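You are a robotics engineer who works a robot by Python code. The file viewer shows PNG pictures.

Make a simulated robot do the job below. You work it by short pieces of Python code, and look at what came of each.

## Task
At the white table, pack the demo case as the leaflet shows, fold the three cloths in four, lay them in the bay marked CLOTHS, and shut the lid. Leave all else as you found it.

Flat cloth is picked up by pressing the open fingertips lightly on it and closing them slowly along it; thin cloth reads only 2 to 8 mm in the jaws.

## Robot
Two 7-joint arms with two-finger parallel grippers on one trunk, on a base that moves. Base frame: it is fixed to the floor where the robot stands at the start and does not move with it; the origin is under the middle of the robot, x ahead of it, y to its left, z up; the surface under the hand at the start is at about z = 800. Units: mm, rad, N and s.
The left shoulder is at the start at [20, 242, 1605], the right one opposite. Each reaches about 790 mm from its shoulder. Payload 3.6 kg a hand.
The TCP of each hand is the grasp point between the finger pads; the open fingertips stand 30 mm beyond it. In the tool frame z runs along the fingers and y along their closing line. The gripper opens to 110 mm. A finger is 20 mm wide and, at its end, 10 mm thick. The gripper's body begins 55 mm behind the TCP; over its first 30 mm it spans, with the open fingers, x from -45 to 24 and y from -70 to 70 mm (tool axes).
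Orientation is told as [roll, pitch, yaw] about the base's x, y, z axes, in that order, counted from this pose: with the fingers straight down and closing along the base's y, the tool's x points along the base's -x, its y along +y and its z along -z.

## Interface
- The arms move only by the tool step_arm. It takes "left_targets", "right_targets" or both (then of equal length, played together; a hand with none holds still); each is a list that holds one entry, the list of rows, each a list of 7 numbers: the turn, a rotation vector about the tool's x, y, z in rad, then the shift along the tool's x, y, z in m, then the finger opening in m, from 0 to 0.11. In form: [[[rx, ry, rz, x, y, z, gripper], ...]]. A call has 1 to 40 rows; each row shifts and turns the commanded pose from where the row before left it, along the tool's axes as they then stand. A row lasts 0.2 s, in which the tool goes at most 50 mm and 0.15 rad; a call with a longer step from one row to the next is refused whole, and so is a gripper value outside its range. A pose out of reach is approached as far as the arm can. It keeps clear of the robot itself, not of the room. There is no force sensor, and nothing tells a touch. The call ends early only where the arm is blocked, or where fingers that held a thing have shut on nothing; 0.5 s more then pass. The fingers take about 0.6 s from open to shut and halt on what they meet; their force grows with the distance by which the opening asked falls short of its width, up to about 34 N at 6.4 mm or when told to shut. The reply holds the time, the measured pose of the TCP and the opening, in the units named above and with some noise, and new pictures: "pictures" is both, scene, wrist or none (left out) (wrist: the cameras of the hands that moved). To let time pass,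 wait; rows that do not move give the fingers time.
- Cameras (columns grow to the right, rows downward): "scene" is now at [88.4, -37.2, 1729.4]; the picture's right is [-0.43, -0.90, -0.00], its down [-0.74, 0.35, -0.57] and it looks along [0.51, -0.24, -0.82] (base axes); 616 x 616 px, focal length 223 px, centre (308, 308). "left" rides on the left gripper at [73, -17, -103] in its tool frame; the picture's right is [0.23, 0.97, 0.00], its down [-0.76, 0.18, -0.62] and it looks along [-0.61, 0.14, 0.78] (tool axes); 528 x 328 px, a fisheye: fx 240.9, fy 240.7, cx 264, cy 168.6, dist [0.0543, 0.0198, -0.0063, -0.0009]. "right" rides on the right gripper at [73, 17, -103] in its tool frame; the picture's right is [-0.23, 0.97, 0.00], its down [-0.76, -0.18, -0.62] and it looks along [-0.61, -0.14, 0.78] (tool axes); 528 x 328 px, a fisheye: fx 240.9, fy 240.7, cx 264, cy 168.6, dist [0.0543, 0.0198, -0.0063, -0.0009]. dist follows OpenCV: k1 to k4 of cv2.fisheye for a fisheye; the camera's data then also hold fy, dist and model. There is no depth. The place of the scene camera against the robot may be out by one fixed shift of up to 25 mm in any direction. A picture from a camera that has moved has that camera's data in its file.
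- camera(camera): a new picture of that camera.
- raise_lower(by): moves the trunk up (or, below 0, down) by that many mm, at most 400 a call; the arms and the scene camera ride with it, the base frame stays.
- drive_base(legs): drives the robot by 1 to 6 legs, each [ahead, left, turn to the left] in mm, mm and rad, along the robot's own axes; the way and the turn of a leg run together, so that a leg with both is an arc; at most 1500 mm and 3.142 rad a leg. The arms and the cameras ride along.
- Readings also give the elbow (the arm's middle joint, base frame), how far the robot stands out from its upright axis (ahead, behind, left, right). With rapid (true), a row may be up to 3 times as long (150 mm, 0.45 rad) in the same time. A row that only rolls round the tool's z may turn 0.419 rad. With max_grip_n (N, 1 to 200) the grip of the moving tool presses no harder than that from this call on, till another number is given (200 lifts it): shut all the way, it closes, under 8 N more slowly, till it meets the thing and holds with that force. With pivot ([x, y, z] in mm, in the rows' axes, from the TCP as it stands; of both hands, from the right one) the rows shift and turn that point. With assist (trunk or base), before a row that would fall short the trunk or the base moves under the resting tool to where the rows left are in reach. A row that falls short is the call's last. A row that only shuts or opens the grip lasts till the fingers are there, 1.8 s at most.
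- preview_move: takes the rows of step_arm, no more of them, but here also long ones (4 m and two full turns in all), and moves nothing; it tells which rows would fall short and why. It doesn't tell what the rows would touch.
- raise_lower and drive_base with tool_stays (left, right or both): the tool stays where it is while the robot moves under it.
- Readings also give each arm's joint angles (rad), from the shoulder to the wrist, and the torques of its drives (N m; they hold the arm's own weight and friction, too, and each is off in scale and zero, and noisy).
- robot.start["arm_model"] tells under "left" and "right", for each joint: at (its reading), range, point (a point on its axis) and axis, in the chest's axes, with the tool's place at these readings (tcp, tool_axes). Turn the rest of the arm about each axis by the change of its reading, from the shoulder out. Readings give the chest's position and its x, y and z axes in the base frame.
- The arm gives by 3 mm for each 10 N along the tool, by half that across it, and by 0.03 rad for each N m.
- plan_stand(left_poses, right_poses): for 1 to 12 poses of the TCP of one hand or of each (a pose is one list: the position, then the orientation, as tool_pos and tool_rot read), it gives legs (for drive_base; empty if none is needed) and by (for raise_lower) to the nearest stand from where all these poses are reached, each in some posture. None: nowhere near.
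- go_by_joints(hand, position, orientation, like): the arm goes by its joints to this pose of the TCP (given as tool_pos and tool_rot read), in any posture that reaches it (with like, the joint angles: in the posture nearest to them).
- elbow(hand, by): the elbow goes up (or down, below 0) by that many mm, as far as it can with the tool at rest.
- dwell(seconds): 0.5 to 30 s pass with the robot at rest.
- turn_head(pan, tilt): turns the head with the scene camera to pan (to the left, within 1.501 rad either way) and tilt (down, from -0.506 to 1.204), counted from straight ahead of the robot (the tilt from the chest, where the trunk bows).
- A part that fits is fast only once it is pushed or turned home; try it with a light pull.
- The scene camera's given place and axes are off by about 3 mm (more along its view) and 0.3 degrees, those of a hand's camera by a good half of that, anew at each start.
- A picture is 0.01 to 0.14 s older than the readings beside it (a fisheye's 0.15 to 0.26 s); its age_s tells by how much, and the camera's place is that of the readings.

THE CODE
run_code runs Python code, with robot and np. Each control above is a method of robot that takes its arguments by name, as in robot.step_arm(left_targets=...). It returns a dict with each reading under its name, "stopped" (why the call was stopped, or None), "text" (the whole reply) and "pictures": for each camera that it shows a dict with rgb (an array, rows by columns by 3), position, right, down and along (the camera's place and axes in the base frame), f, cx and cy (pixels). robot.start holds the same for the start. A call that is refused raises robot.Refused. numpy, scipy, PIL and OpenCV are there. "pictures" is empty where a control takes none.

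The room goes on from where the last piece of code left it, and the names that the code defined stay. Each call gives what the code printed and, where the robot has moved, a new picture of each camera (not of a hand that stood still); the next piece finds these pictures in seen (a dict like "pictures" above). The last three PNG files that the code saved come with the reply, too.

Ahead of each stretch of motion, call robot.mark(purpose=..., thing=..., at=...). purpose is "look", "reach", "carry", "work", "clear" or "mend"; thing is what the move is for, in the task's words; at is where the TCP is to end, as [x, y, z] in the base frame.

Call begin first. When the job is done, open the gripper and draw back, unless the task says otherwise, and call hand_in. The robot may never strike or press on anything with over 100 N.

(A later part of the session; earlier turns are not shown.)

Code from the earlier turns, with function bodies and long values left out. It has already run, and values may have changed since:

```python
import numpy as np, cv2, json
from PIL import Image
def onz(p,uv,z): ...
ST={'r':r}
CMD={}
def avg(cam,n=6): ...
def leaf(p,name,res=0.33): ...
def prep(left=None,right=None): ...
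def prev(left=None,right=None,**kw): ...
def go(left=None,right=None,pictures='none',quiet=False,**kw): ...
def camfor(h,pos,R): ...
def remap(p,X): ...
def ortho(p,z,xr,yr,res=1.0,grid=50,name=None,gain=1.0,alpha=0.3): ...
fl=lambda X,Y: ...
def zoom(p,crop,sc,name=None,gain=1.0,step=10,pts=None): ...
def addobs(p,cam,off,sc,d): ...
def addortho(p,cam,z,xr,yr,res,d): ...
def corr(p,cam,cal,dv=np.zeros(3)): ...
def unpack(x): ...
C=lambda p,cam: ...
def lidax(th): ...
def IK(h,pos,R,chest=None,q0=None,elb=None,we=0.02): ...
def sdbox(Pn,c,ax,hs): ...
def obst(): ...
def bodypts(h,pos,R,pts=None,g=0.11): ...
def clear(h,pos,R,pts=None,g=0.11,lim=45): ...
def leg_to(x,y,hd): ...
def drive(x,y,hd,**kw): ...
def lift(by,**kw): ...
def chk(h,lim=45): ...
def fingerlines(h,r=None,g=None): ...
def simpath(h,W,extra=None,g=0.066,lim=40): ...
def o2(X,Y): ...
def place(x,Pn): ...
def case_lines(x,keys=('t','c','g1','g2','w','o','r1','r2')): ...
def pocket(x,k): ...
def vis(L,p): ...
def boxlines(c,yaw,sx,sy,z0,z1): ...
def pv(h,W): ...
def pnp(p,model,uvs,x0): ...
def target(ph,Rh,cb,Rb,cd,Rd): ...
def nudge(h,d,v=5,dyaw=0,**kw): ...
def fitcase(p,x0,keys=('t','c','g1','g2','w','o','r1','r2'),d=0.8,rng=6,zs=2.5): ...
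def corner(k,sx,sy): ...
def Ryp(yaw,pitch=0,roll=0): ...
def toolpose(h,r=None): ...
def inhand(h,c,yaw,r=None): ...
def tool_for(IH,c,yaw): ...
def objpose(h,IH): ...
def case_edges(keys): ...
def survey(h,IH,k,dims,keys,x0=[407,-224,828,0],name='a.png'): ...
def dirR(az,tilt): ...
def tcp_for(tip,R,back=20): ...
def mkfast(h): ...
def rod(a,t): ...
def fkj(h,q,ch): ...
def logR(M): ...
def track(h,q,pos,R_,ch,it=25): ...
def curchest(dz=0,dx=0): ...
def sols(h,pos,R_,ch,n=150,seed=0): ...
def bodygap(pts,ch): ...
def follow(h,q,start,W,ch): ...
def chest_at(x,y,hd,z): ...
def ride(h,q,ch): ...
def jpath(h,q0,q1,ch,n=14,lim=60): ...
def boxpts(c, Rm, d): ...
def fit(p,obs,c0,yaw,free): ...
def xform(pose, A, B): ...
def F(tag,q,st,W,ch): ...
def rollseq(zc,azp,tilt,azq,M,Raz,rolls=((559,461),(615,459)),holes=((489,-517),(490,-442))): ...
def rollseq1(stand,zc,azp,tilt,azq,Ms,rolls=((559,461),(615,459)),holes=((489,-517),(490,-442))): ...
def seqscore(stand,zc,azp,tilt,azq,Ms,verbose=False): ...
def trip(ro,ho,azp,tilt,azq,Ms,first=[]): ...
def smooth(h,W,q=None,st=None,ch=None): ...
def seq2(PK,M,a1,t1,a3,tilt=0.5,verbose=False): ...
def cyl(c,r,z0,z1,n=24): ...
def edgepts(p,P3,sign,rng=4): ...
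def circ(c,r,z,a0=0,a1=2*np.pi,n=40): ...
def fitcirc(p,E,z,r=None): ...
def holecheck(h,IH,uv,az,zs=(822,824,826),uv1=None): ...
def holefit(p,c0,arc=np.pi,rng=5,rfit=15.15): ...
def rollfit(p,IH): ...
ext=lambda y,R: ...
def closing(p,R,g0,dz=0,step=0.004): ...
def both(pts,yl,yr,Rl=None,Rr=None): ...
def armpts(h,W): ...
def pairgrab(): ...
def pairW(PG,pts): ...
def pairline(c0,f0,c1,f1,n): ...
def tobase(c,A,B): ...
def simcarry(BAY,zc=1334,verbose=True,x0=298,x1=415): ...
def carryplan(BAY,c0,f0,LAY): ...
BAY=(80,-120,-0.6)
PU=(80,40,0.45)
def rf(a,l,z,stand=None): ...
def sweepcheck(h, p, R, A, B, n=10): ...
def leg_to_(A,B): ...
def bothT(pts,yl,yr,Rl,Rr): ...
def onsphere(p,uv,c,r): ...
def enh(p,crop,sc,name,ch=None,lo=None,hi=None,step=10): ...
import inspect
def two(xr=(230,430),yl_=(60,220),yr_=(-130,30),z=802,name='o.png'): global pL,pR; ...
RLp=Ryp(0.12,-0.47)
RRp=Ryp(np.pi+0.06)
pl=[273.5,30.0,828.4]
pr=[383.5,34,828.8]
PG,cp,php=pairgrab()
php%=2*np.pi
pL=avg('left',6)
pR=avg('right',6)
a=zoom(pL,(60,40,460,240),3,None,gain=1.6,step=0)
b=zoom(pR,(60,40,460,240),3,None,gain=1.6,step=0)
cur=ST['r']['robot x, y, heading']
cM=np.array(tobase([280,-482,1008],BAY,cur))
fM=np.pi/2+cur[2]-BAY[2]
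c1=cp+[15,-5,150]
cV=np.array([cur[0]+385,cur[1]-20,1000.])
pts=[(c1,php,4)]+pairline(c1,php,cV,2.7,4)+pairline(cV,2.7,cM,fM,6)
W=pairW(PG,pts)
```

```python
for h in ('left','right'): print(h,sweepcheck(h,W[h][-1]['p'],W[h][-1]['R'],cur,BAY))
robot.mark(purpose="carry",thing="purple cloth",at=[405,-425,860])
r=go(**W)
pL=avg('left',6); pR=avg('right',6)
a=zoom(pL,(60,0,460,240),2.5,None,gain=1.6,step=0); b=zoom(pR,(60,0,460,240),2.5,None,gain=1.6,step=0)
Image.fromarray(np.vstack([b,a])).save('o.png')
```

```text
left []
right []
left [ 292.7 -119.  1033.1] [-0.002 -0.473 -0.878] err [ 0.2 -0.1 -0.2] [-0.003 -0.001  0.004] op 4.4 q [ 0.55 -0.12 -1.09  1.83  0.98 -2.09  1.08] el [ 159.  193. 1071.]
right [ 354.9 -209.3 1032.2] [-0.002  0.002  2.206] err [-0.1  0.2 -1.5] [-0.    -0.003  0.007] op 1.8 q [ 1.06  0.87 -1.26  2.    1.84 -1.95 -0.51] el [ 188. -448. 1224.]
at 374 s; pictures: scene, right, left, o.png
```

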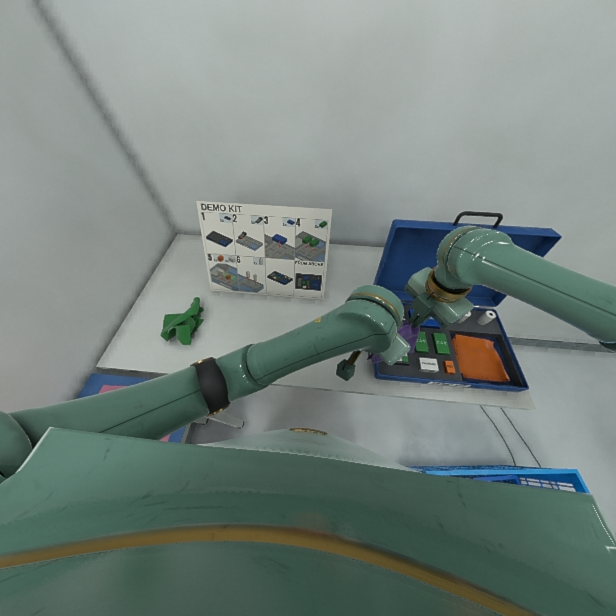

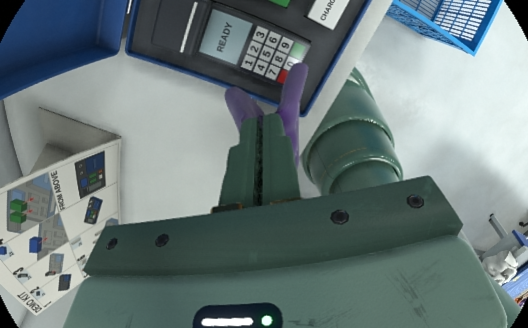

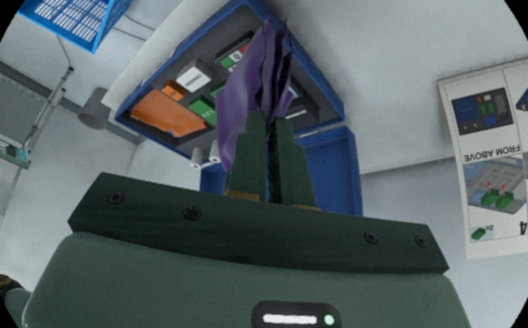

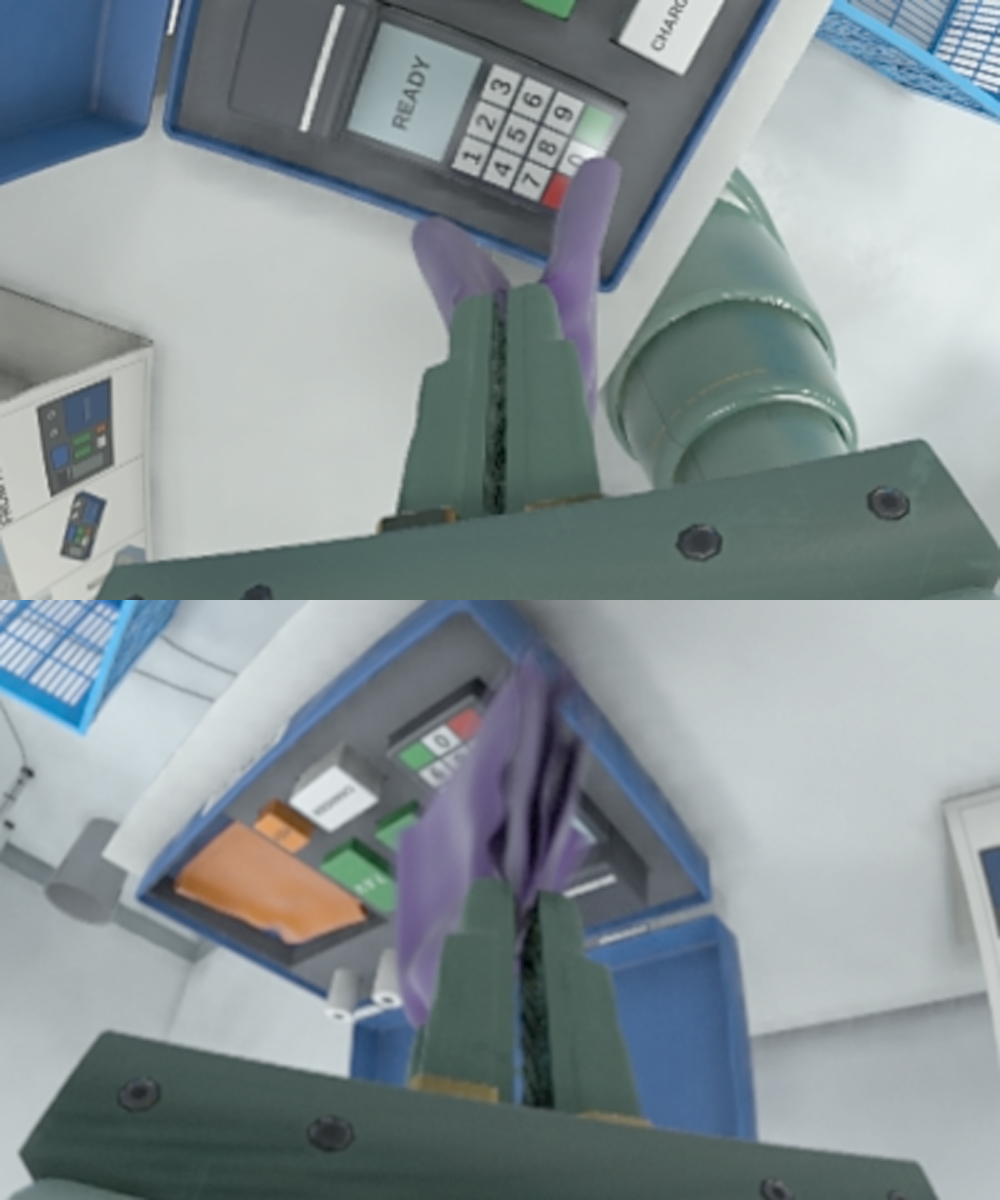

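```python
r=drive(*BAY)
PG2,c2,ph2=pairgrab(); print(c2,ph2)
pL=avg('left',6); pR=avg('right',6)
a=ortho(pR,815,(240,500),(-600,-360),0.4,20,None,gain=1.4,alpha=0.15)
b=ortho(pL,815,(240,500),(-600,-360),0.4,20,None,gain=1.4,alpha=0.15)
Image.fromarray(np.hstack([b,a])).save('o.png')
```

```text
leg [159.03 -98.19  -0.59] base [85.9, -120.8, -0.612] [460.0, 310.0, 300.0, 530.0] chest [99.8, -132.2, 1334.4]
left [ 282.6 -420.7 1033.2] [-0.002 -0.473 -1.475] op 4.4 q [ 0.55 -0.12 -1.08  1.83  0.98 -2.09  1.08] el [ 348.  -87. 1071.]
right [ 283.4 -530.6 1032.4] [-0.002  0.002  1.6  ] op 1.8 q [ 1.06  0.87 -1.26  2.    1.84 -1.95 -0.5 ] el [  12. -634. 1224.]
stopped: None t 376.3
[ 283.5891506  -481.80061842 1007.28230217] 1.568061594245414
at 377 s; pictures: scene, right, left, o.png
```

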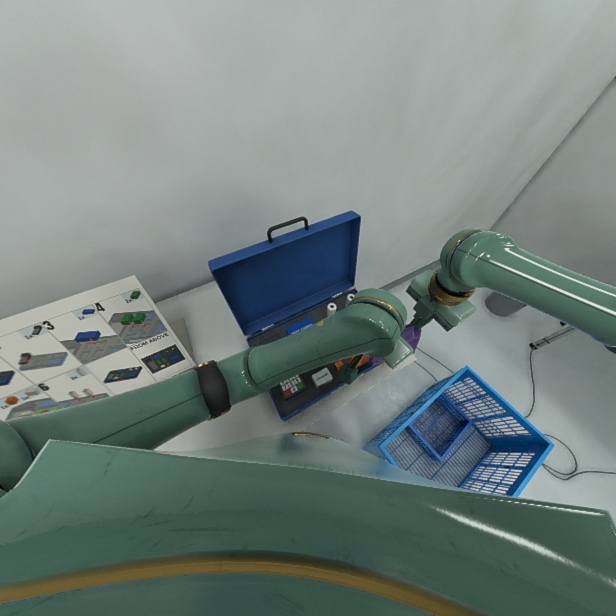

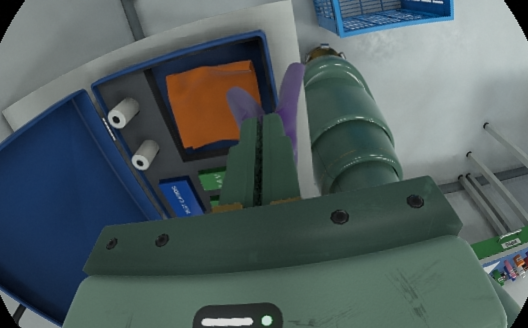

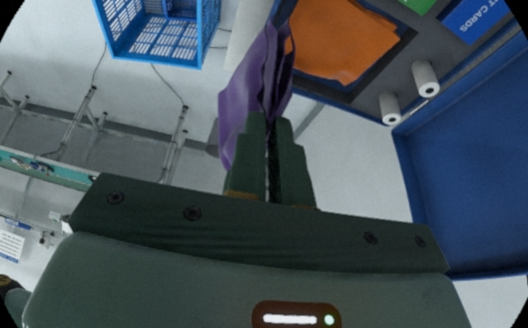

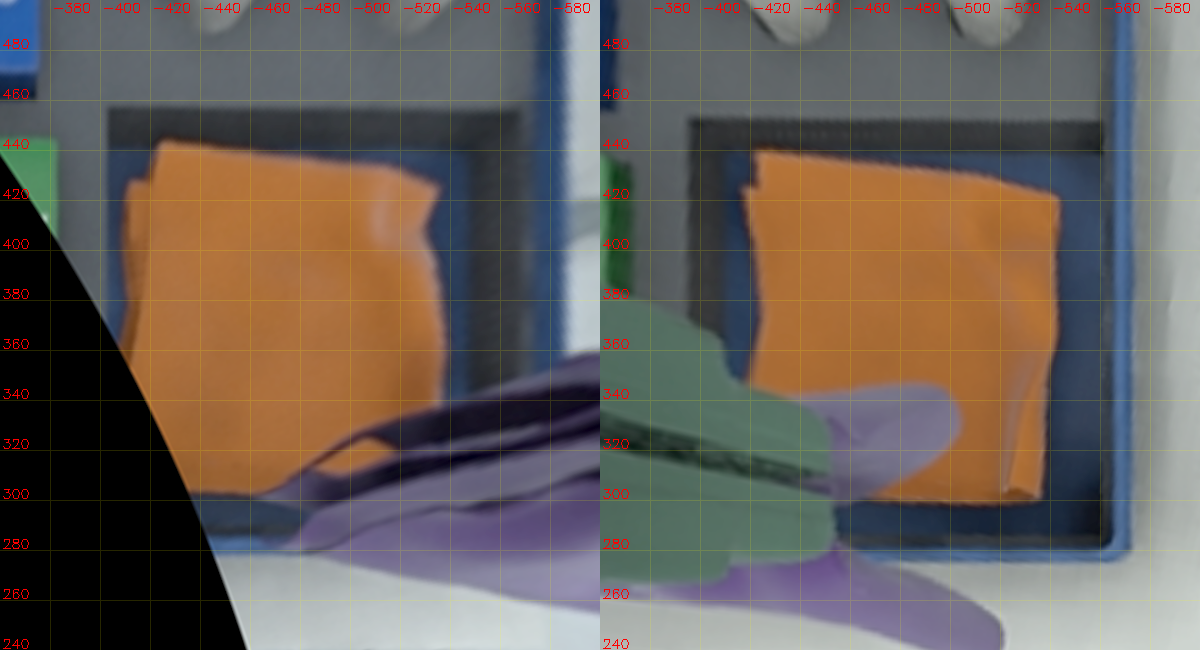

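```python
Hh=np.pi/2; yb=-480
pts=[([240,yb,990],Hh,2),([226,yb,930],Hh,3),([262,yb,922],Hh,2),([305,yb,918],Hh,2),([345,yb,899],Hh,2),([385,yb,864],Hh,3)]
W=pairW(PG,pts); Wf=pairW(PG,pts+[([406,yb,840],Hh,2),([413,yb,828],Hh,1)])
print(prev(**Wf)['text'])
for h in ('left','right'): print(h,clear(h,Wf[h][-1]['p'],Wf[h][-1]['R'],g=0.018,lim=40))
r=go(**W)
pL=avg('left',6); pR=avg('right',6)
a=ortho(pR,820,(240,500),(-600,-360),0.4,20,None,gain=1.4,alpha=0.15)
b=ortho(pL,820,(240,500),(-600,-360),0.4,20,None,gain=1.4,alpha=0.15)
Image.fromarray(np.hstack([b,a])).save('o.png')
```

```text
17 rows: every row is in reach
every row is in reach
left [(-16, 'fing', 'case'), (22, 'fing', 'table')]
right [(-14, 'fing', 'case'), (24, 'fing', 'table')]
left [ 384.5 -419.3  889.8] [-0.002 -0.47  -1.475] err [ 0.6 -0.4  0.5] [-0.     0.002  0.001] op 4.4 q [ 0.64  0.1  -1.19  1.43  0.83 -1.33  0.66] el [ 406.  -46. 1080.]
right [ 384.6 -529.3  889.9] [0.    0.002 1.606] err [-0.4 -0.4  0.2] [-0.002 -0.     0.001] op 1.8 q [ 0.92  0.44 -1.27  1.29  1.47 -1.65 -0.9 ] el [ 106. -562. 1152.]
at 380 s; pictures: scene, right, left, o.png
```

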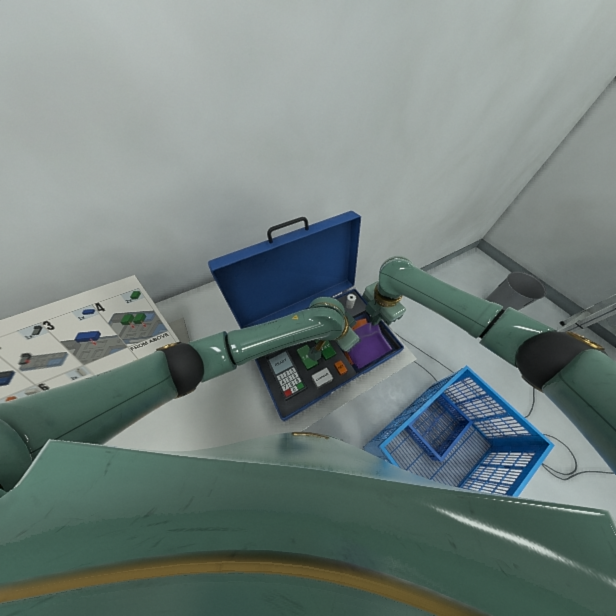

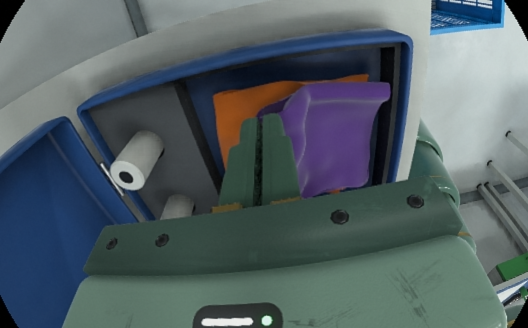

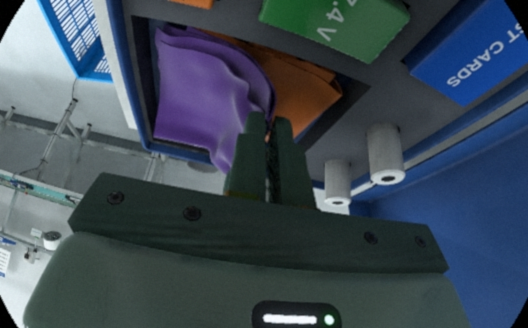

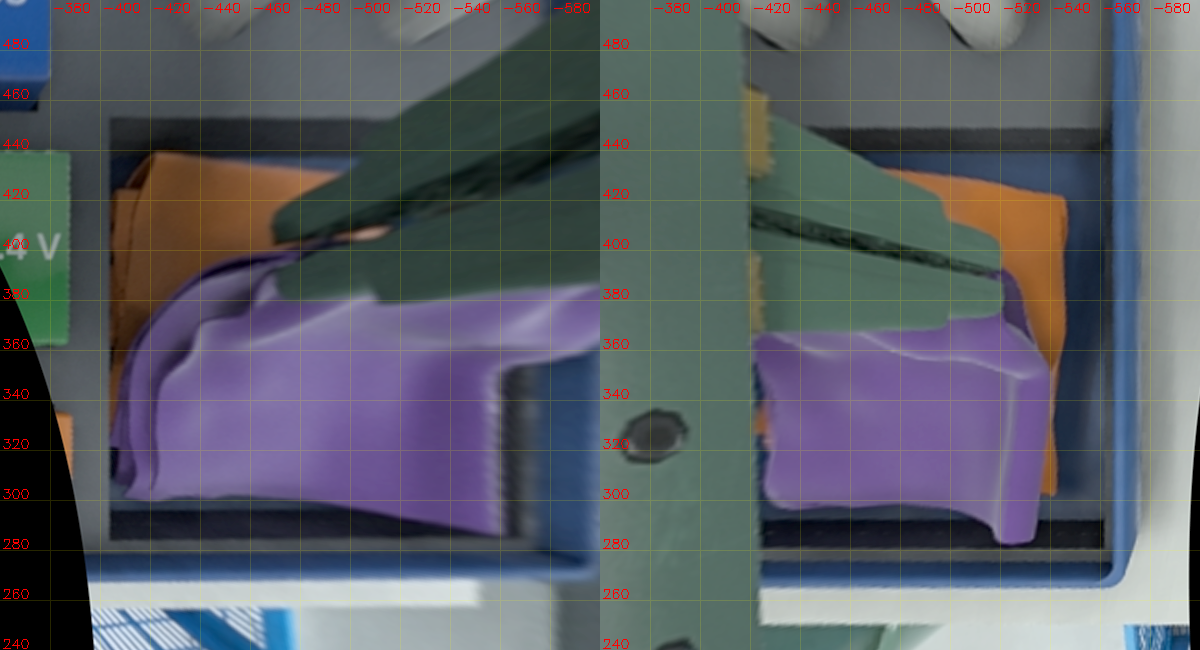

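```python
r=go(**pairW(PG,[([401,yb,843],Hh,2),([409,yb,828],Hh,2)]))
pL=avg('left',6); pR=avg('right',6)
a=ortho(pR,822,(240,500),(-600,-360),0.4,20,None,gain=1.4,alpha=0.15)
b=ortho(pL,822,(240,500),(-600,-360),0.4,20,None,gain=1.4,alpha=0.15)
Image.fromarray(np.hstack([b,a])).save('o.png')
```

```text
left [ 407.8 -418.4  853.4] [-0.002 -0.47  -1.475] err [-0.1  0.5  0.1] [-0.     0.002  0.001] op 4.4 q [ 0.65  0.09 -1.2   1.27  0.81 -1.16  0.52] el [ 406.  -49. 1081.]
right [ 408.6 -528.6  854. ] [0.    0.004 1.607] err [-0.4  0.3  0.3] [-0.004 -0.     0.002] op 1.8 q [ 0.91  0.3  -1.26  1.03  1.4  -1.53 -1.05] el [ 136. -533. 1142.]
at 381 s; pictures: scene, right, left, o.png
```

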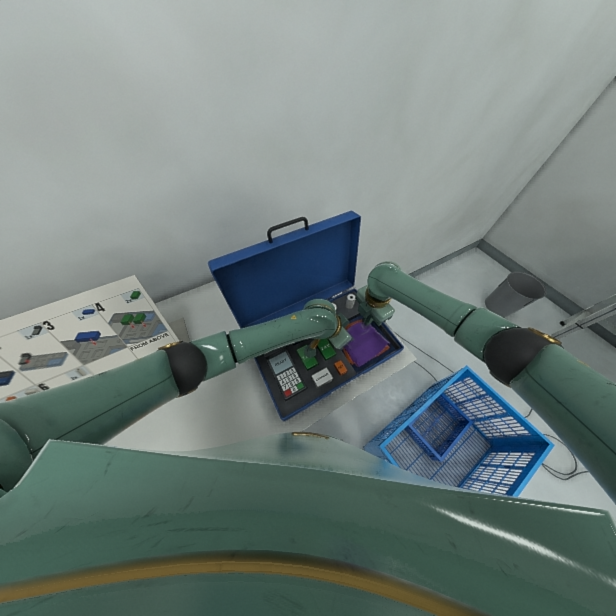

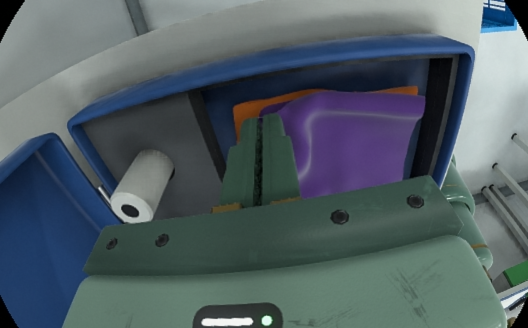

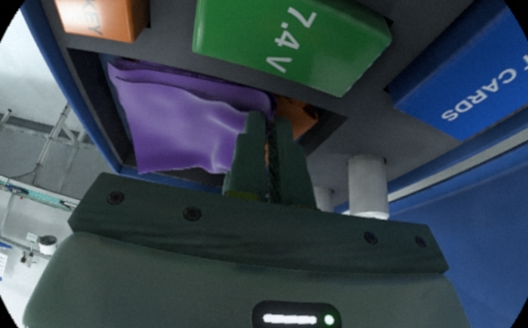

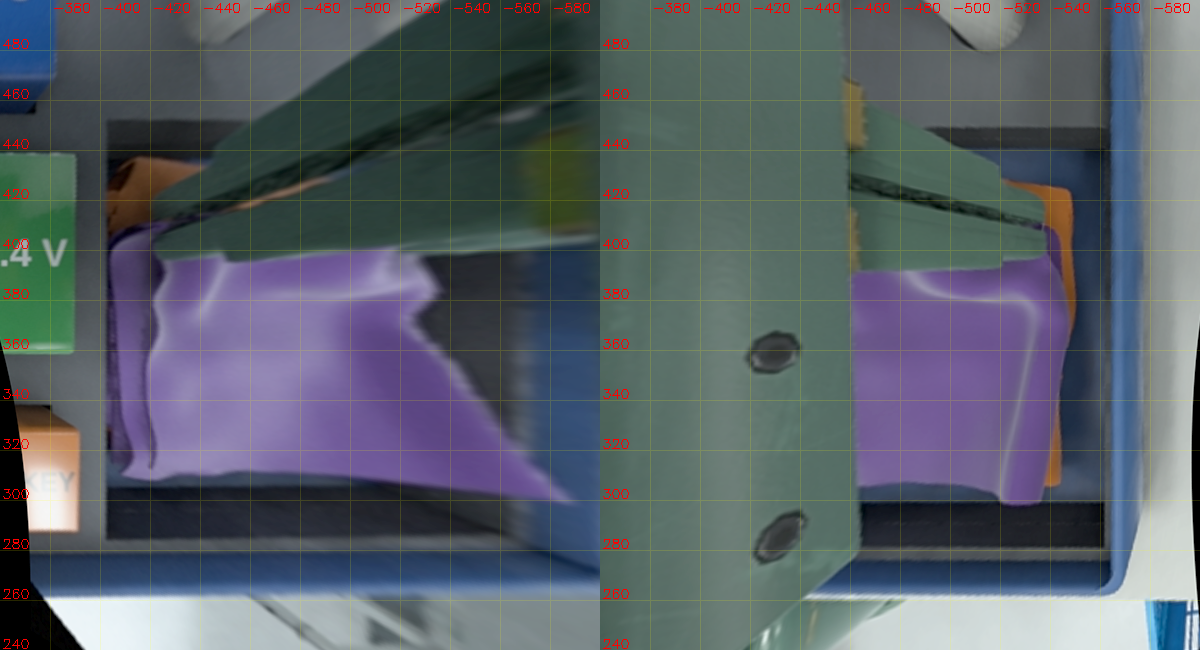

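```python
robot.mark(purpose="clear",thing="purple cloth",at=[405,-419,925])
r=go(**pairW(PG,[([409,yb,828],Hh,2,0.018),([408,yb,850],Hh,2),([405,yb,900],Hh,2)]))
pL=avg('left',6); pR=avg('right',6)
a=ortho(pR,824,(240,500),(-600,-360),0.4,20,None,gain=1.4,alpha=0.15)
b=ortho(pL,824,(240,500),(-600,-360),0.4,20,None,gain=1.4,alpha=0.15)
Image.fromarray(np.hstack([b,a])).save('o.png')
```

```text
left [ 403.7 -418.9  925.6] [-0.002 -0.47  -1.473] err [-0.2 -0.   0.3] [-0.     0.002  0.003] op 17.9 q [ 0.7   0.14 -1.17  1.51  0.93 -1.43  0.69] el [ 426.  -45. 1092.]
right [ 404.9 -529.1  925.8] [0.    0.    1.606] err [-0.1 -0.2  0.1] [0.    0.    0.001] op 18.2 q [ 0.98  0.42 -1.24  1.3   1.55 -1.75 -0.85] el [ 122. -565. 1165.]
at 384 s; pictures: scene, right, left, o.png
```

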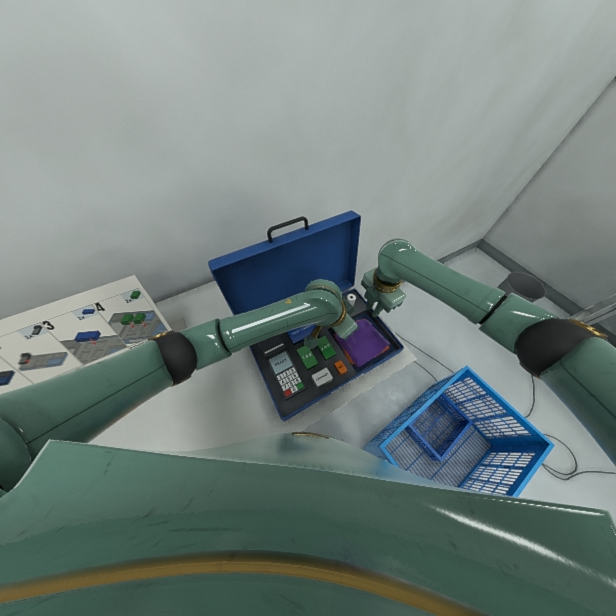

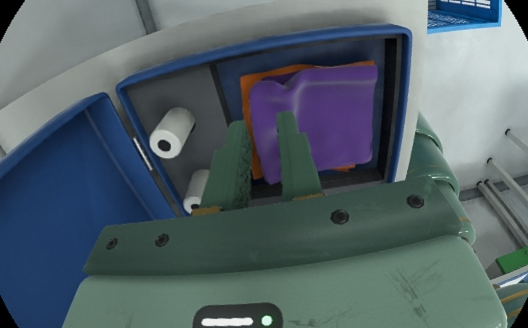

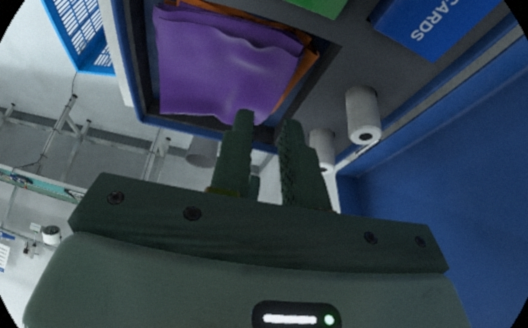

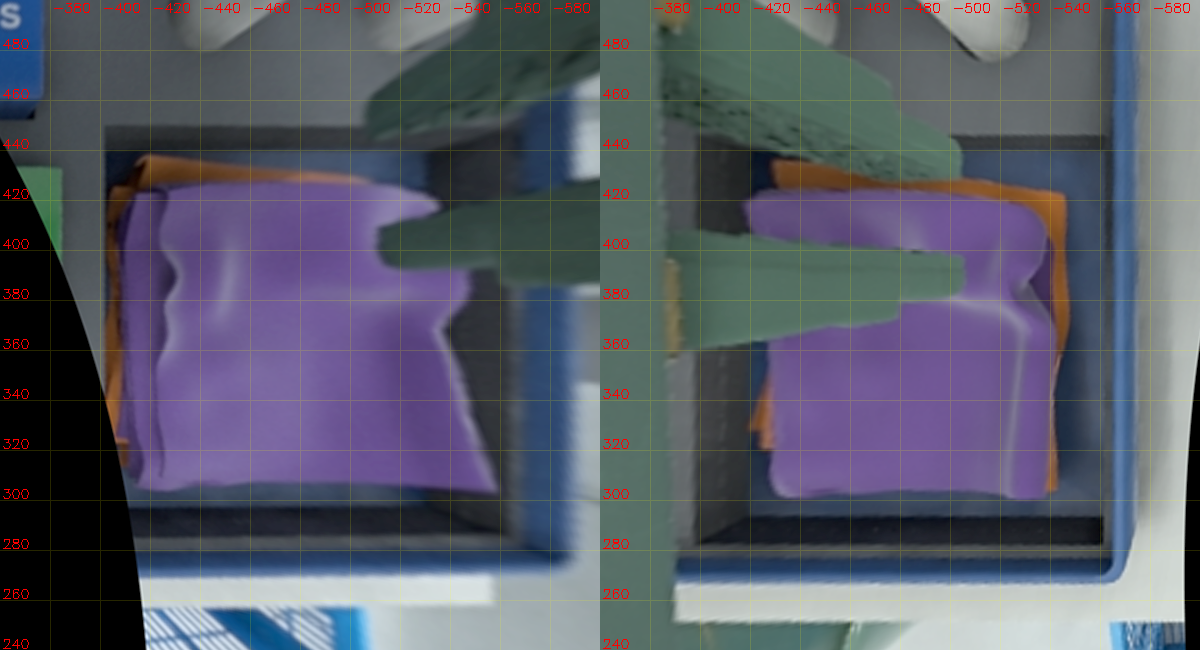

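```python
cur=ST['r']['robot x, y, heading']; hd=cur[2]
robot.mark(purpose="reach",thing="green cloth",at=[430,480,950])
WL=[dict(p=[405,-340,975],n=3),dict(p=rf(330,200,1000),R=Ryp(hd-1.2,-0.1),g=0.03,n=9)]
WR=[dict(p=[360,-520,970],n=3),dict(p=rf(335,-160,1000),R=Ryp(hd+np.pi/2,-0.12),g=0.03,n=9)]
print(WL[1]['p'],WR[1]['p'])
print(prev(left=WL,right=WR)['text'])
print(smooth('left',WL),smooth('right',WR))
simpath('left',WL,g=0.03,lim=50)
print(sweepcheck('left',WL[-1]['p'],WL[-1]['R'],cur,PU),sweepcheck('right',WR[-1]['p'],WR[-1]['R'],cur,PU))
```

```text
[ 470.90633451 -146.68672219 1000.        ] [ 268.17681838 -444.21948222 1000.        ]
12 rows: every row is in reach
every row is in reach
(np.float64(0.15), np.float64(0.3), 0.0, np.float64(3.3), array([ 0.74,  0.9 , -1.09,  2.21,  1.63, -1.9 ,  0.56]), 82) (np.float64(0.12), np.float64(0.35), 0.0, np.float64(2.9), array([ 0.93,  0.82, -1.29,  2.16,  1.66, -1.81,  0.27]), 133)
[ 404. -393.  942.] 0.0 [ 0.7  0.2 -1.2  1.7  1.  -1.5  0.7] [ 436.  -21. 1090.] []
[ 405. -366.  958.] 0.0 [ 0.7  0.3 -1.1  1.8  1.  -1.6  0.8] [ 446.    2. 1091.] []
[ 405. -340.  975.] 0.0 [ 0.7  0.4 -1.1  1.9  1.1 -1.6  0.9] [ 454.   25. 1095.] []
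[ 412. -319.  978.] 0.0 [ 0.7  0.4 -1.1  2.   1.1 -1.7  0.8] [ 464.   40. 1102.] []
[ 420. -297.  981.] 0.0 [ 0.7  0.5 -1.1  2.   1.2 -1.7  0.8] [ 473.   55. 1110.] []
[ 427. -276.  983.] 0.0 [ 0.7  0.6 -1.1  2.1  1.3 -1.8  0.8] [ 481.   70. 1118.] []
[ 434. -254.  986.] 0.0 [ 0.7  0.6 -1.1  2.1  1.3 -1.8  0.8] [ 488.   85. 1128.] []
[ 442. -233.  989.] 0.0 [ 0.7  0.7 -1.1  2.1  1.4 -1.8  0.7] [ 494.  100. 1138.] []
[ 449. -211.  992.] 0.0 [ 0.7  0.7 -1.1  2.1  1.5 -1.8  0.7] [ 499.  115. 1148.] [(50, 'body', 'lid')]
[ 456. -190.  994.] 0.0 [ 0.7  0.8 -1.1  2.2  1.5 -1.9  0.6] [ 503.  130. 1158.] [(43, 'body', 'lid')]
[ 464. -168.  997.] 0.0 [ 0.7  0.8 -1.1  2.2  1.6 -1.9  0.6] [ 505.  145. 1169.] [(36, 'body', 'lid')]
[ 471. -147. 1000.] 0.0 [ 0.8  0.9 -1.1  2.2  1.6 -1.9  0.6] [ 506.  159. 1180.] [(36, 'body', 'lid')]
[(0, [471.0, -147.0, 1000.0], (36, 'body', 'lid')), (1, [479.0, -90.0, 1000.0], (38, 'body', 'lid'))] [(6, [442.0, -174.0, 1000.0], (61, 'body', 'lid')), (7, [453.0, -121.0, 1000.0], (50, 'body', 'lid'))]
at 384 s; pictures: scene
```

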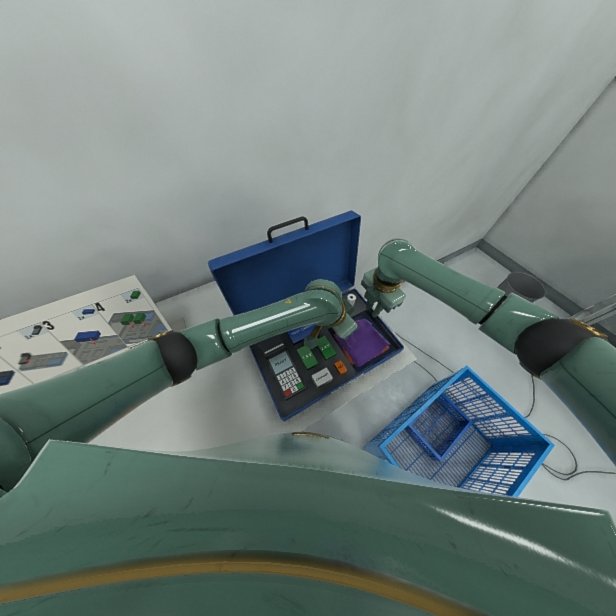

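```python
WL=[dict(p=[405,-340,975],n=3),dict(p=rf(310,200,1000),R=Ryp(hd-1.2,-0.1),g=0.03,n=7)]
WR=[dict(p=[360,-520,970],n=3),dict(p=rf(325,-160,1000),R=Ryp(hd+np.pi/2,-0.12),g=0.03,n=7)]
print(prev(left=WL,right=WR)['text'])
r=go(left=WL,right=WR)
if not ST['bad']:
    r=drive(*PU)
    ps=avg('scene',8)
    ortho(ps,803,(250,600),(330,640),0.4,20,'o.png',gain=1.3,alpha=0.15)
```

```text
10 rows: every row is in reach
every row is in reach
left [ 454.2 -134.8 1000.4] [ 0.002 -0.096 -1.808] err [-0.3  0.4  0.4] [ 0.003 -0.003  0.004] op 30.8 q [ 0.73  0.93 -1.12  2.28  1.61 -1.89  0.61] el [ 503.  169. 1181.]
right [ 259.4 -438.5 1000.1] [ 0.002 -0.126  0.962] err [-0.6 -0.   0.1] [ 0.006 -0.002  0.003] op 31.3 q [ 0.93  0.84 -1.32  2.2   1.64 -1.79  0.28] el [   6. -621. 1193.]
leg [-19.81 167.56   1.06] base [77.5, 39.8, 0.46] [380.0, 320.0, 550.0, 520.0] chest [93.3, 44.2, 1334.2]
left [ 266.   354.1 1000.1] [ 0.    -0.096 -0.738] op 30.8 q [ 0.73  0.93 -1.12  2.28  1.61 -1.89  0.61] el [  23.  542. 1181.]
right [ 438.7   37.4 1000.1] [ 0.002 -0.126  2.031] op 31.3 q [ 0.93  0.84 -1.32  2.2   1.64 -1.8   0.28] el [ 477. -272. 1193.]
stopped: None t 389.5
at 389 s; pictures: scene, right, left, o.png
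```

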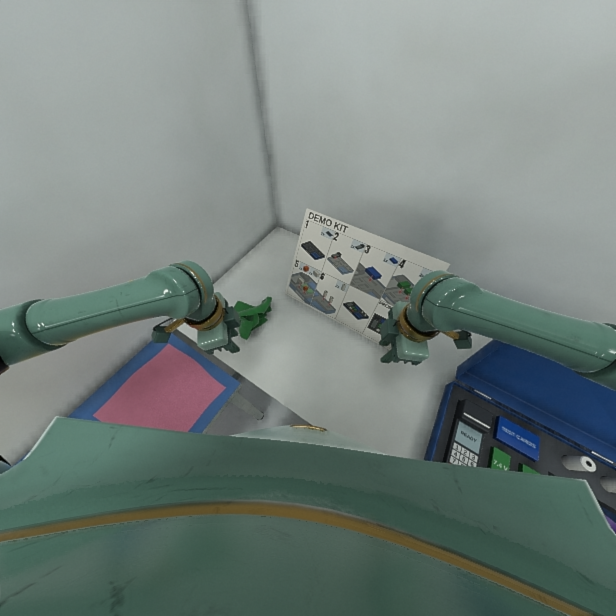

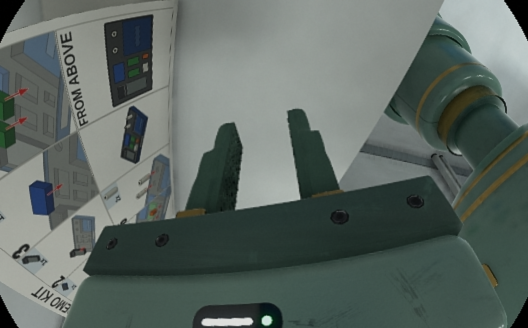

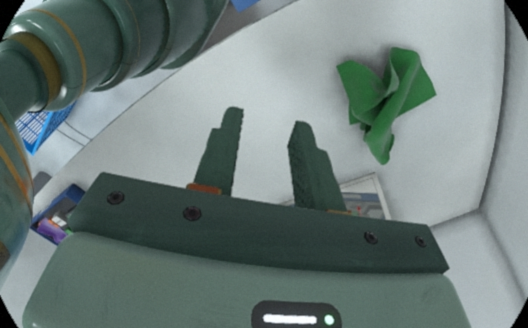

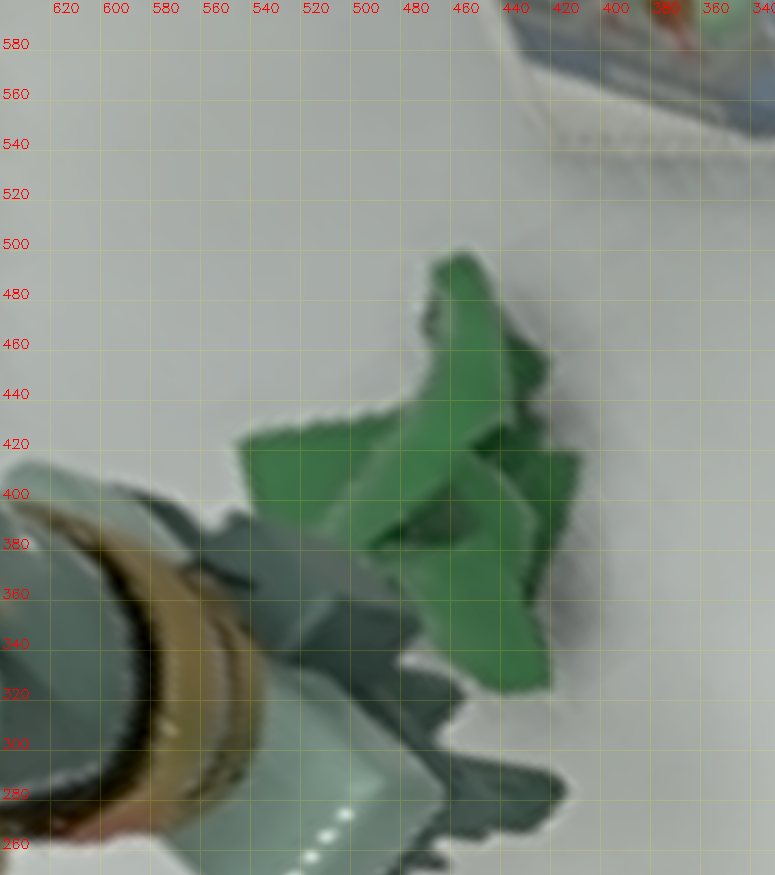

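```python
pL=avg('left',12); G1=pL; GS1=ps
a=zoom(pL,(325,35,450,175),6,None,gain=1.7,step=10)
b=ortho(pL,803,(280,560),(380,600),0.3333,20,None,gain=1.7,alpha=0.15)
Image.fromarray(np.hstack([a[:840],b[:840]])).save('o.png')
print(pL['position'])
```

```text
[ 192.8  396.9 1095.9]
at 389 s; pictures: o.png
```

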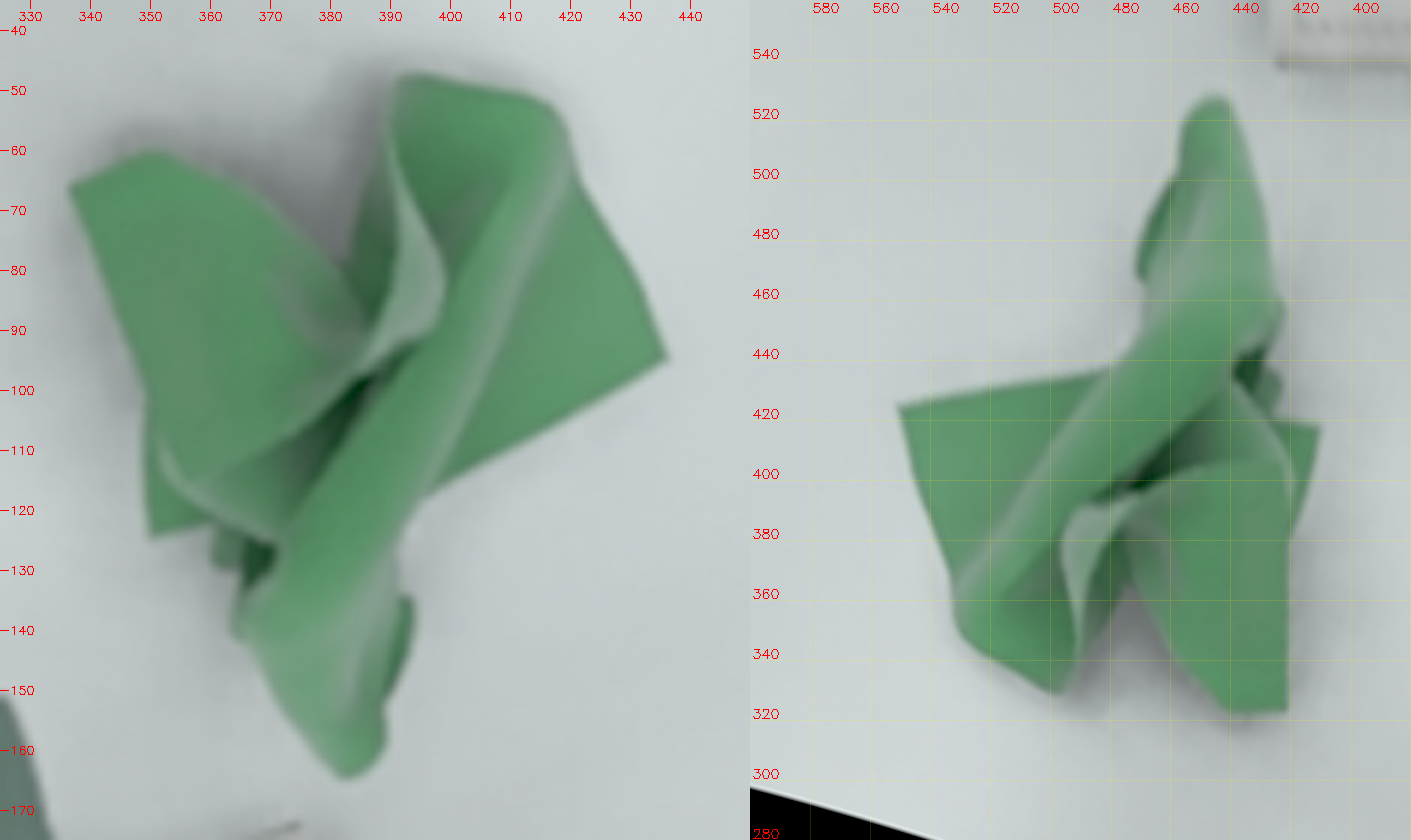

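```python
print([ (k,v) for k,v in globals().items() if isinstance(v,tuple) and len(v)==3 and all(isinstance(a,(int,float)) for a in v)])
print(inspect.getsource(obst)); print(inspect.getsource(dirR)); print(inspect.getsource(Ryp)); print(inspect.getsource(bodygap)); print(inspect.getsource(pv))
for lean in (0.4,0.6,0.8):
    Rr=Ryp(np.pi/2,-lean); tip=np.array([349,432,800+10*np.sin(lean)])
    p=tip-30*Rr[:,2]
    print(lean,p.round(),Rr[:,2].round(2))
    W=[dict(p=[400,250,950],R=Rr,n=8),dict(p=p,n=6)]
    print(prev(right=W)['text'][:500])
```

```text
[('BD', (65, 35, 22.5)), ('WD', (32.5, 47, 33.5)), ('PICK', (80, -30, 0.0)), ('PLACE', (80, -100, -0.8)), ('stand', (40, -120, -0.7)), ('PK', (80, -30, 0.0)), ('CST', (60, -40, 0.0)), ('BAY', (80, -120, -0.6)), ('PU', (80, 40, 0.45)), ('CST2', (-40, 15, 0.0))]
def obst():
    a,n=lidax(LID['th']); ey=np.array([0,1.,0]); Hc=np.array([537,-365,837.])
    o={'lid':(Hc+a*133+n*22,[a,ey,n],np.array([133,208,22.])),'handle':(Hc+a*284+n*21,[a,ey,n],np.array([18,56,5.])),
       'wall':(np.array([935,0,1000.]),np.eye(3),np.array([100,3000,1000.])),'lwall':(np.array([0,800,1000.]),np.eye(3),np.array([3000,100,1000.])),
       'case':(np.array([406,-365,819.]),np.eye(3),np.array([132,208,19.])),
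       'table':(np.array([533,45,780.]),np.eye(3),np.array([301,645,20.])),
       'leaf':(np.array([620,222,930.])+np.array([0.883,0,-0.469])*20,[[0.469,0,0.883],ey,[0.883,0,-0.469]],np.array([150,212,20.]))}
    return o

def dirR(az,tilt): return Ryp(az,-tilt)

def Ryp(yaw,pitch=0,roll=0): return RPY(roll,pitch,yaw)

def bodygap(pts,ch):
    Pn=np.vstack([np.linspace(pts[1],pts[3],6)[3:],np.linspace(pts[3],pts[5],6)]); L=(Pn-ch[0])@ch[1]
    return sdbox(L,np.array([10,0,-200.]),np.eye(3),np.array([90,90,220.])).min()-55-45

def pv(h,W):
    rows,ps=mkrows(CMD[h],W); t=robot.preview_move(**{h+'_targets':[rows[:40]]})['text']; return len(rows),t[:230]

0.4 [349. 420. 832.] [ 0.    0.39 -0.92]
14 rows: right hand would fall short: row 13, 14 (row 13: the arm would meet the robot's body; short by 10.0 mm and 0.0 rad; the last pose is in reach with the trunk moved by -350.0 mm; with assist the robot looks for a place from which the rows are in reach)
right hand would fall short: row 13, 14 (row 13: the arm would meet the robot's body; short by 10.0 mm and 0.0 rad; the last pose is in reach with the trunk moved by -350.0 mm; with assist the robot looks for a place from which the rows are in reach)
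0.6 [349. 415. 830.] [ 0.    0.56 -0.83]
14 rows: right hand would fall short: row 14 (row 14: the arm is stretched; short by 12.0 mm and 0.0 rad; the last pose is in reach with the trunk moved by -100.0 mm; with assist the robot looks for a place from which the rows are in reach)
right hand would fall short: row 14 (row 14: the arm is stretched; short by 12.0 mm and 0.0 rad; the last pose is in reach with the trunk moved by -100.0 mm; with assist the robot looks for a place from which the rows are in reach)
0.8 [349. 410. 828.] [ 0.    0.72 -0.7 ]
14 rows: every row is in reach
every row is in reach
at 389 s; pictures: scene
```

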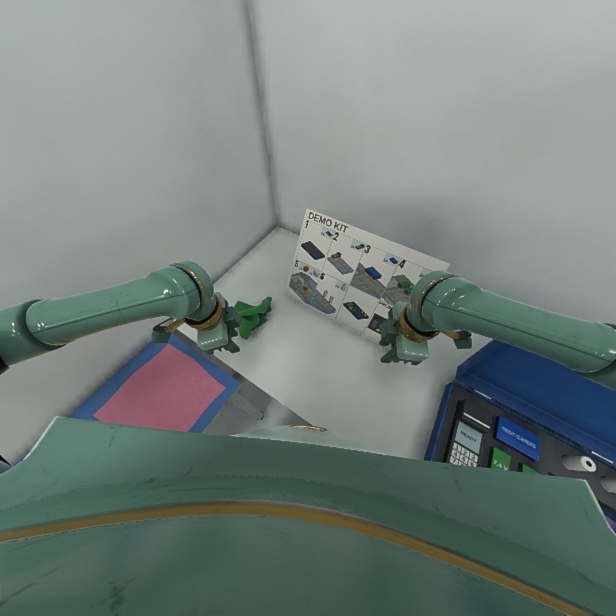

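```python
def edgeTCP(e,R): return np.array(e,float)-30*R[:,2]-10*R[:,0]
RA=Ryp(0.25-np.pi)
A=np.array([425,551.]); uB=np.array([np.cos(np.radians(195)),np.sin(np.radians(195))]); uD=np.array([np.cos(np.radians(-77)),np.sin(np.radians(-77))])
pA=A+13*uB+28*uD; print(pA)
for yaw,lean in ((1.5,0.7),(1.5,0.75),(1.5,0.8),(1.42,0.7)):
    RB=Ryp(yaw,-lean); pB=edgeTCP([350,429,800],RB)
    WR=[dict(p=[400,250,945],R=Ryp(1.65,-0.55),n=6),dict(p=pB+[0,-15,35],R=RB,n=5),dict(p=pB+[0,0,-2],n=3)]
    WL=[dict(p=[360,470,950],R=Ryp(-1.9,0),n=6),dict(p=[*pA,885],R=RA,n=5),dict(p=[*pA,828],n=3)]
    print(yaw,lean,pB.round(1),prev(left=WL,right=WR)['text'][:300],smooth('right',WR),smooth('left',WL))
    print(clear('right',pB,RB,g=0.03,lim=60))
```

```text
[418.74159378 520.3529906 ]
14 rows: right hand would fall short: row 14 (row 14: the arm would meet the robot's body; short by 13.0 mm and 0.0 rad; the last pose is in reach with the trunk moved by -100.0 mm; with assist the robot looks for a place from which the rows are in reach)
1.5 0.7 [349.2 417.4 829.4] right hand would fall short: row 14 (row 14: the arm would meet the robot's body; short by 13.0 mm and 0.0 rad; the last pose is in reach with the trunk moved by -100.0 mm; with assist the robot looks for a place from which the rows are in reach) (np.float64(0.23), np.float64(0.0), 0.2, np.float64(6.4), array([ 0.71, -0.4 , -1.38,  0.5 ,  0.76, -0.49,  0.15]), -31) (np.float64(0.3), np.float64(0.33), 0.0, np.float64(6.4), array([ 0.85,  0.38, -1.02,  0.75,  1.34, -1.43, -2.65]), 116)
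[(0, 'fing', 'table'), (39, 'cam', 'table'), (56, 'body', 'table')]
14 rows: right hand would fall short: row 14 (row 14: the arm would meet the robot's body; short by 7.0 mm and 0.0 rad; the last pose is in reach with the trunk moved by -50.0 mm; with assist the robot looks for a place from which the rows are in reach)
1.5 0.75 [349.1 415.9 828.8] right hand would fall short: row 14 (row 14: the arm would meet the robot's body; short by 7.0 mm and 0.0 rad; the last pose is in reach with the trunk moved by -50.0 mm; with assist the robot looks for a place from which the rows are in reach) (np.float64(0.22), np.float64(0.03), 0.2, np.float64(6.3), array([ 0.67, -0.37, -1.33,  0.55,  0.68, -0.44,  0.13]), -27) (np.float64(0.3), np.float64(0.33), 0.0, np.float64(6.4), array([ 0.85,  0.38, -1.02,  0.75,  1.34, -1.43, -2.65]), 116)
[(0, 'fing', 'table'), (31, 'cam', 'table'), (53, 'body', 'table')]
14 rows: right hand would fall short: row 14 (row 14: the arm would meet the robot's body; short by 7.0 mm and 0.0 rad; the last pose is in reach with the trunk moved by -50.0 mm; with assist the robot looks for a place from which the rows are in reach)
1.5 0.8 [349.  414.5 828.1] right hand would fall short: row 14 (row 14: the arm would meet the robot's body; short by 7.0 mm and 0.0 rad; the last pose is in reach with the trunk moved by -50.0 mm; with assist the robot looks for a place from which the rows are in reach) (np.float64(0.22), np.float64(0.06), 0.2, np.float64(6.4), array([ 0.65, -0.34, -1.34,  0.58,  0.64, -0.38,  0.14]), -23) (np.float64(0.3), np.float64(0.33), 0.0, np.float64(6.4), array([ 0.85,  0.38, -1.02,  0.75,  1.34, -1.43, -2.65]), 116)
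[(0, 'fing', 'table'), (24, 'cam', 'table'), (49, 'body', 'table')]
14 rows: right hand would fall short: row 14 (row 14: the arm would meet the robot's body; short by 13.0 mm and 0.0 rad; the last pose is in reach with the trunk moved by -50.0 mm; with assist the robot looks for a place from which the rows are in reach)
1.42 0.7 [348.2 417.5 829.4] right hand would fall short: row 14 (row 14: the arm would meet the robot's body; short by 13.0 mm and 0.0 rad; the last pose is in reach with the trunk moved by -50.0 mm; with assist the robot looks for a place from which the rows are in reach) (np.float64(0.23), np.float64(0.0), 0.2, np.float64(6.4), array([ 0.71, -0.4 , -1.43,  0.53,  0.61, -0.5 ,  0.41]), -31) (np.float64(0.3), np.float64(0.33), 0.0, np.float64(6.4), array([ 0.85,  0.38, -1.02,  0.75,  1.34, -1.43, -2.65]), 116)
[(0, 'fing', 'table'), (39, 'cam', 'table'), (56, 'body', 'table')]
at 389 s; pictures: scene
```

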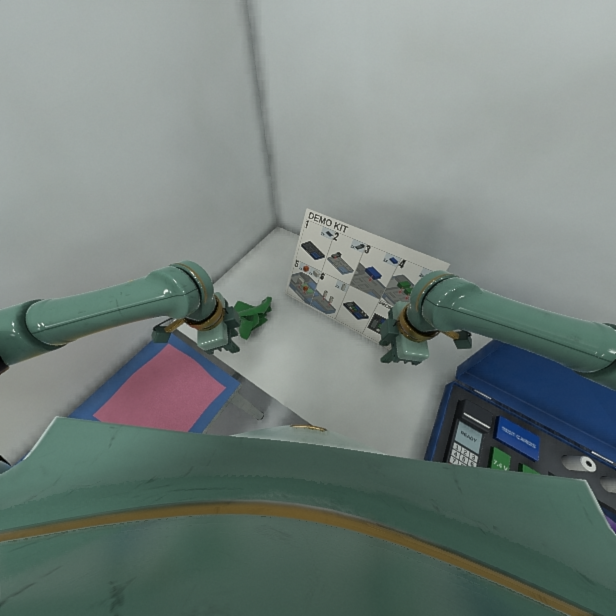

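```python
print(GS1['position'])
zoom(GS1,(60,310,340,450),4,'o.png',gain=1.3,step=20)
for uv,z in (((263,415),20),((240,382),750),((240,382),700),((172,333),750),((205,432),750)):
    print(uv,z,np.round(onz(GS1,uv,z)))
print([k for k in robot.start.keys()])
print(robot.start['text'][:1200])
```

```text
[ 177.2   95.5 1455.2]
(263, 415) 20 [187. 413.  20.]
(240, 382) 750 [217. 370. 750.]
(240, 382) 700 [220. 389. 700.]
(172, 333) 750 [217. 685. 750.]
(205, 432) 750 [ 63. 360. 750.]
['stopped', 'text', 'time_s', 'left_tool_pos', 'left_tool_rot', 'left_opening', 'left_joint angles', 'left_joint torques', 'left_elbow', 'right_tool_pos', 'right_tool_rot', 'right_opening', 'right_joint angles', 'right_joint torques', 'right_elbow', 'trunk travel left (down, up)', 'robot x, y, heading', 'stands out', 'chest position', 'chest axes', 'head pan, tilt', 'pictures', 'arm_model']
time_s: 0.0
left_tool_pos: [347.5, -22.9, 1170.1]
left_tool_rot: [0.009, -0.002, 0.003]
left_opening: 109.9
left_joint angles: [0.361, -0.122, -0.791, 1.456, 0.981, -2.257, 1.637]
left_joint torques: [12.04, -6.5, 1.23, 6.8, 0.08, -0.16, -0.03]
left_elbow: [148.1, 183.0, 1325.1]
right_tool_pos: [283.2, -390.7, 1204.2]
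right_tool_rot: [0.007, 0.003, -0.005]
right_opening: 109.9
right_joint angles: [-0.188, 0.958, -0.141, 2.019, 1.484, -1.876, 1.045]
right_joint torques: [5.42, 12.52, 4.07, 2.48, -0.07, 0.04, 0.0]
right_elbow: [14.1, -495.0, 1420.0]
trunk travel left (down, up): [-718.0, 45.0]
robot x, y, heading: [-1.7, -4.1, 0.007]
stands out: [400.0, 270.0, 300.0, 570.0]
chest position: [0.6, -0.3, 1604.9]
chest axes: [[1.0, 0.0, -0.0009], [0.0, 1.0, 0.0002], [0.0009, -0.0002, 1.0]]
head pan, tilt: [-0.443, 0.965]
at 389 s; pictures: o.png
```

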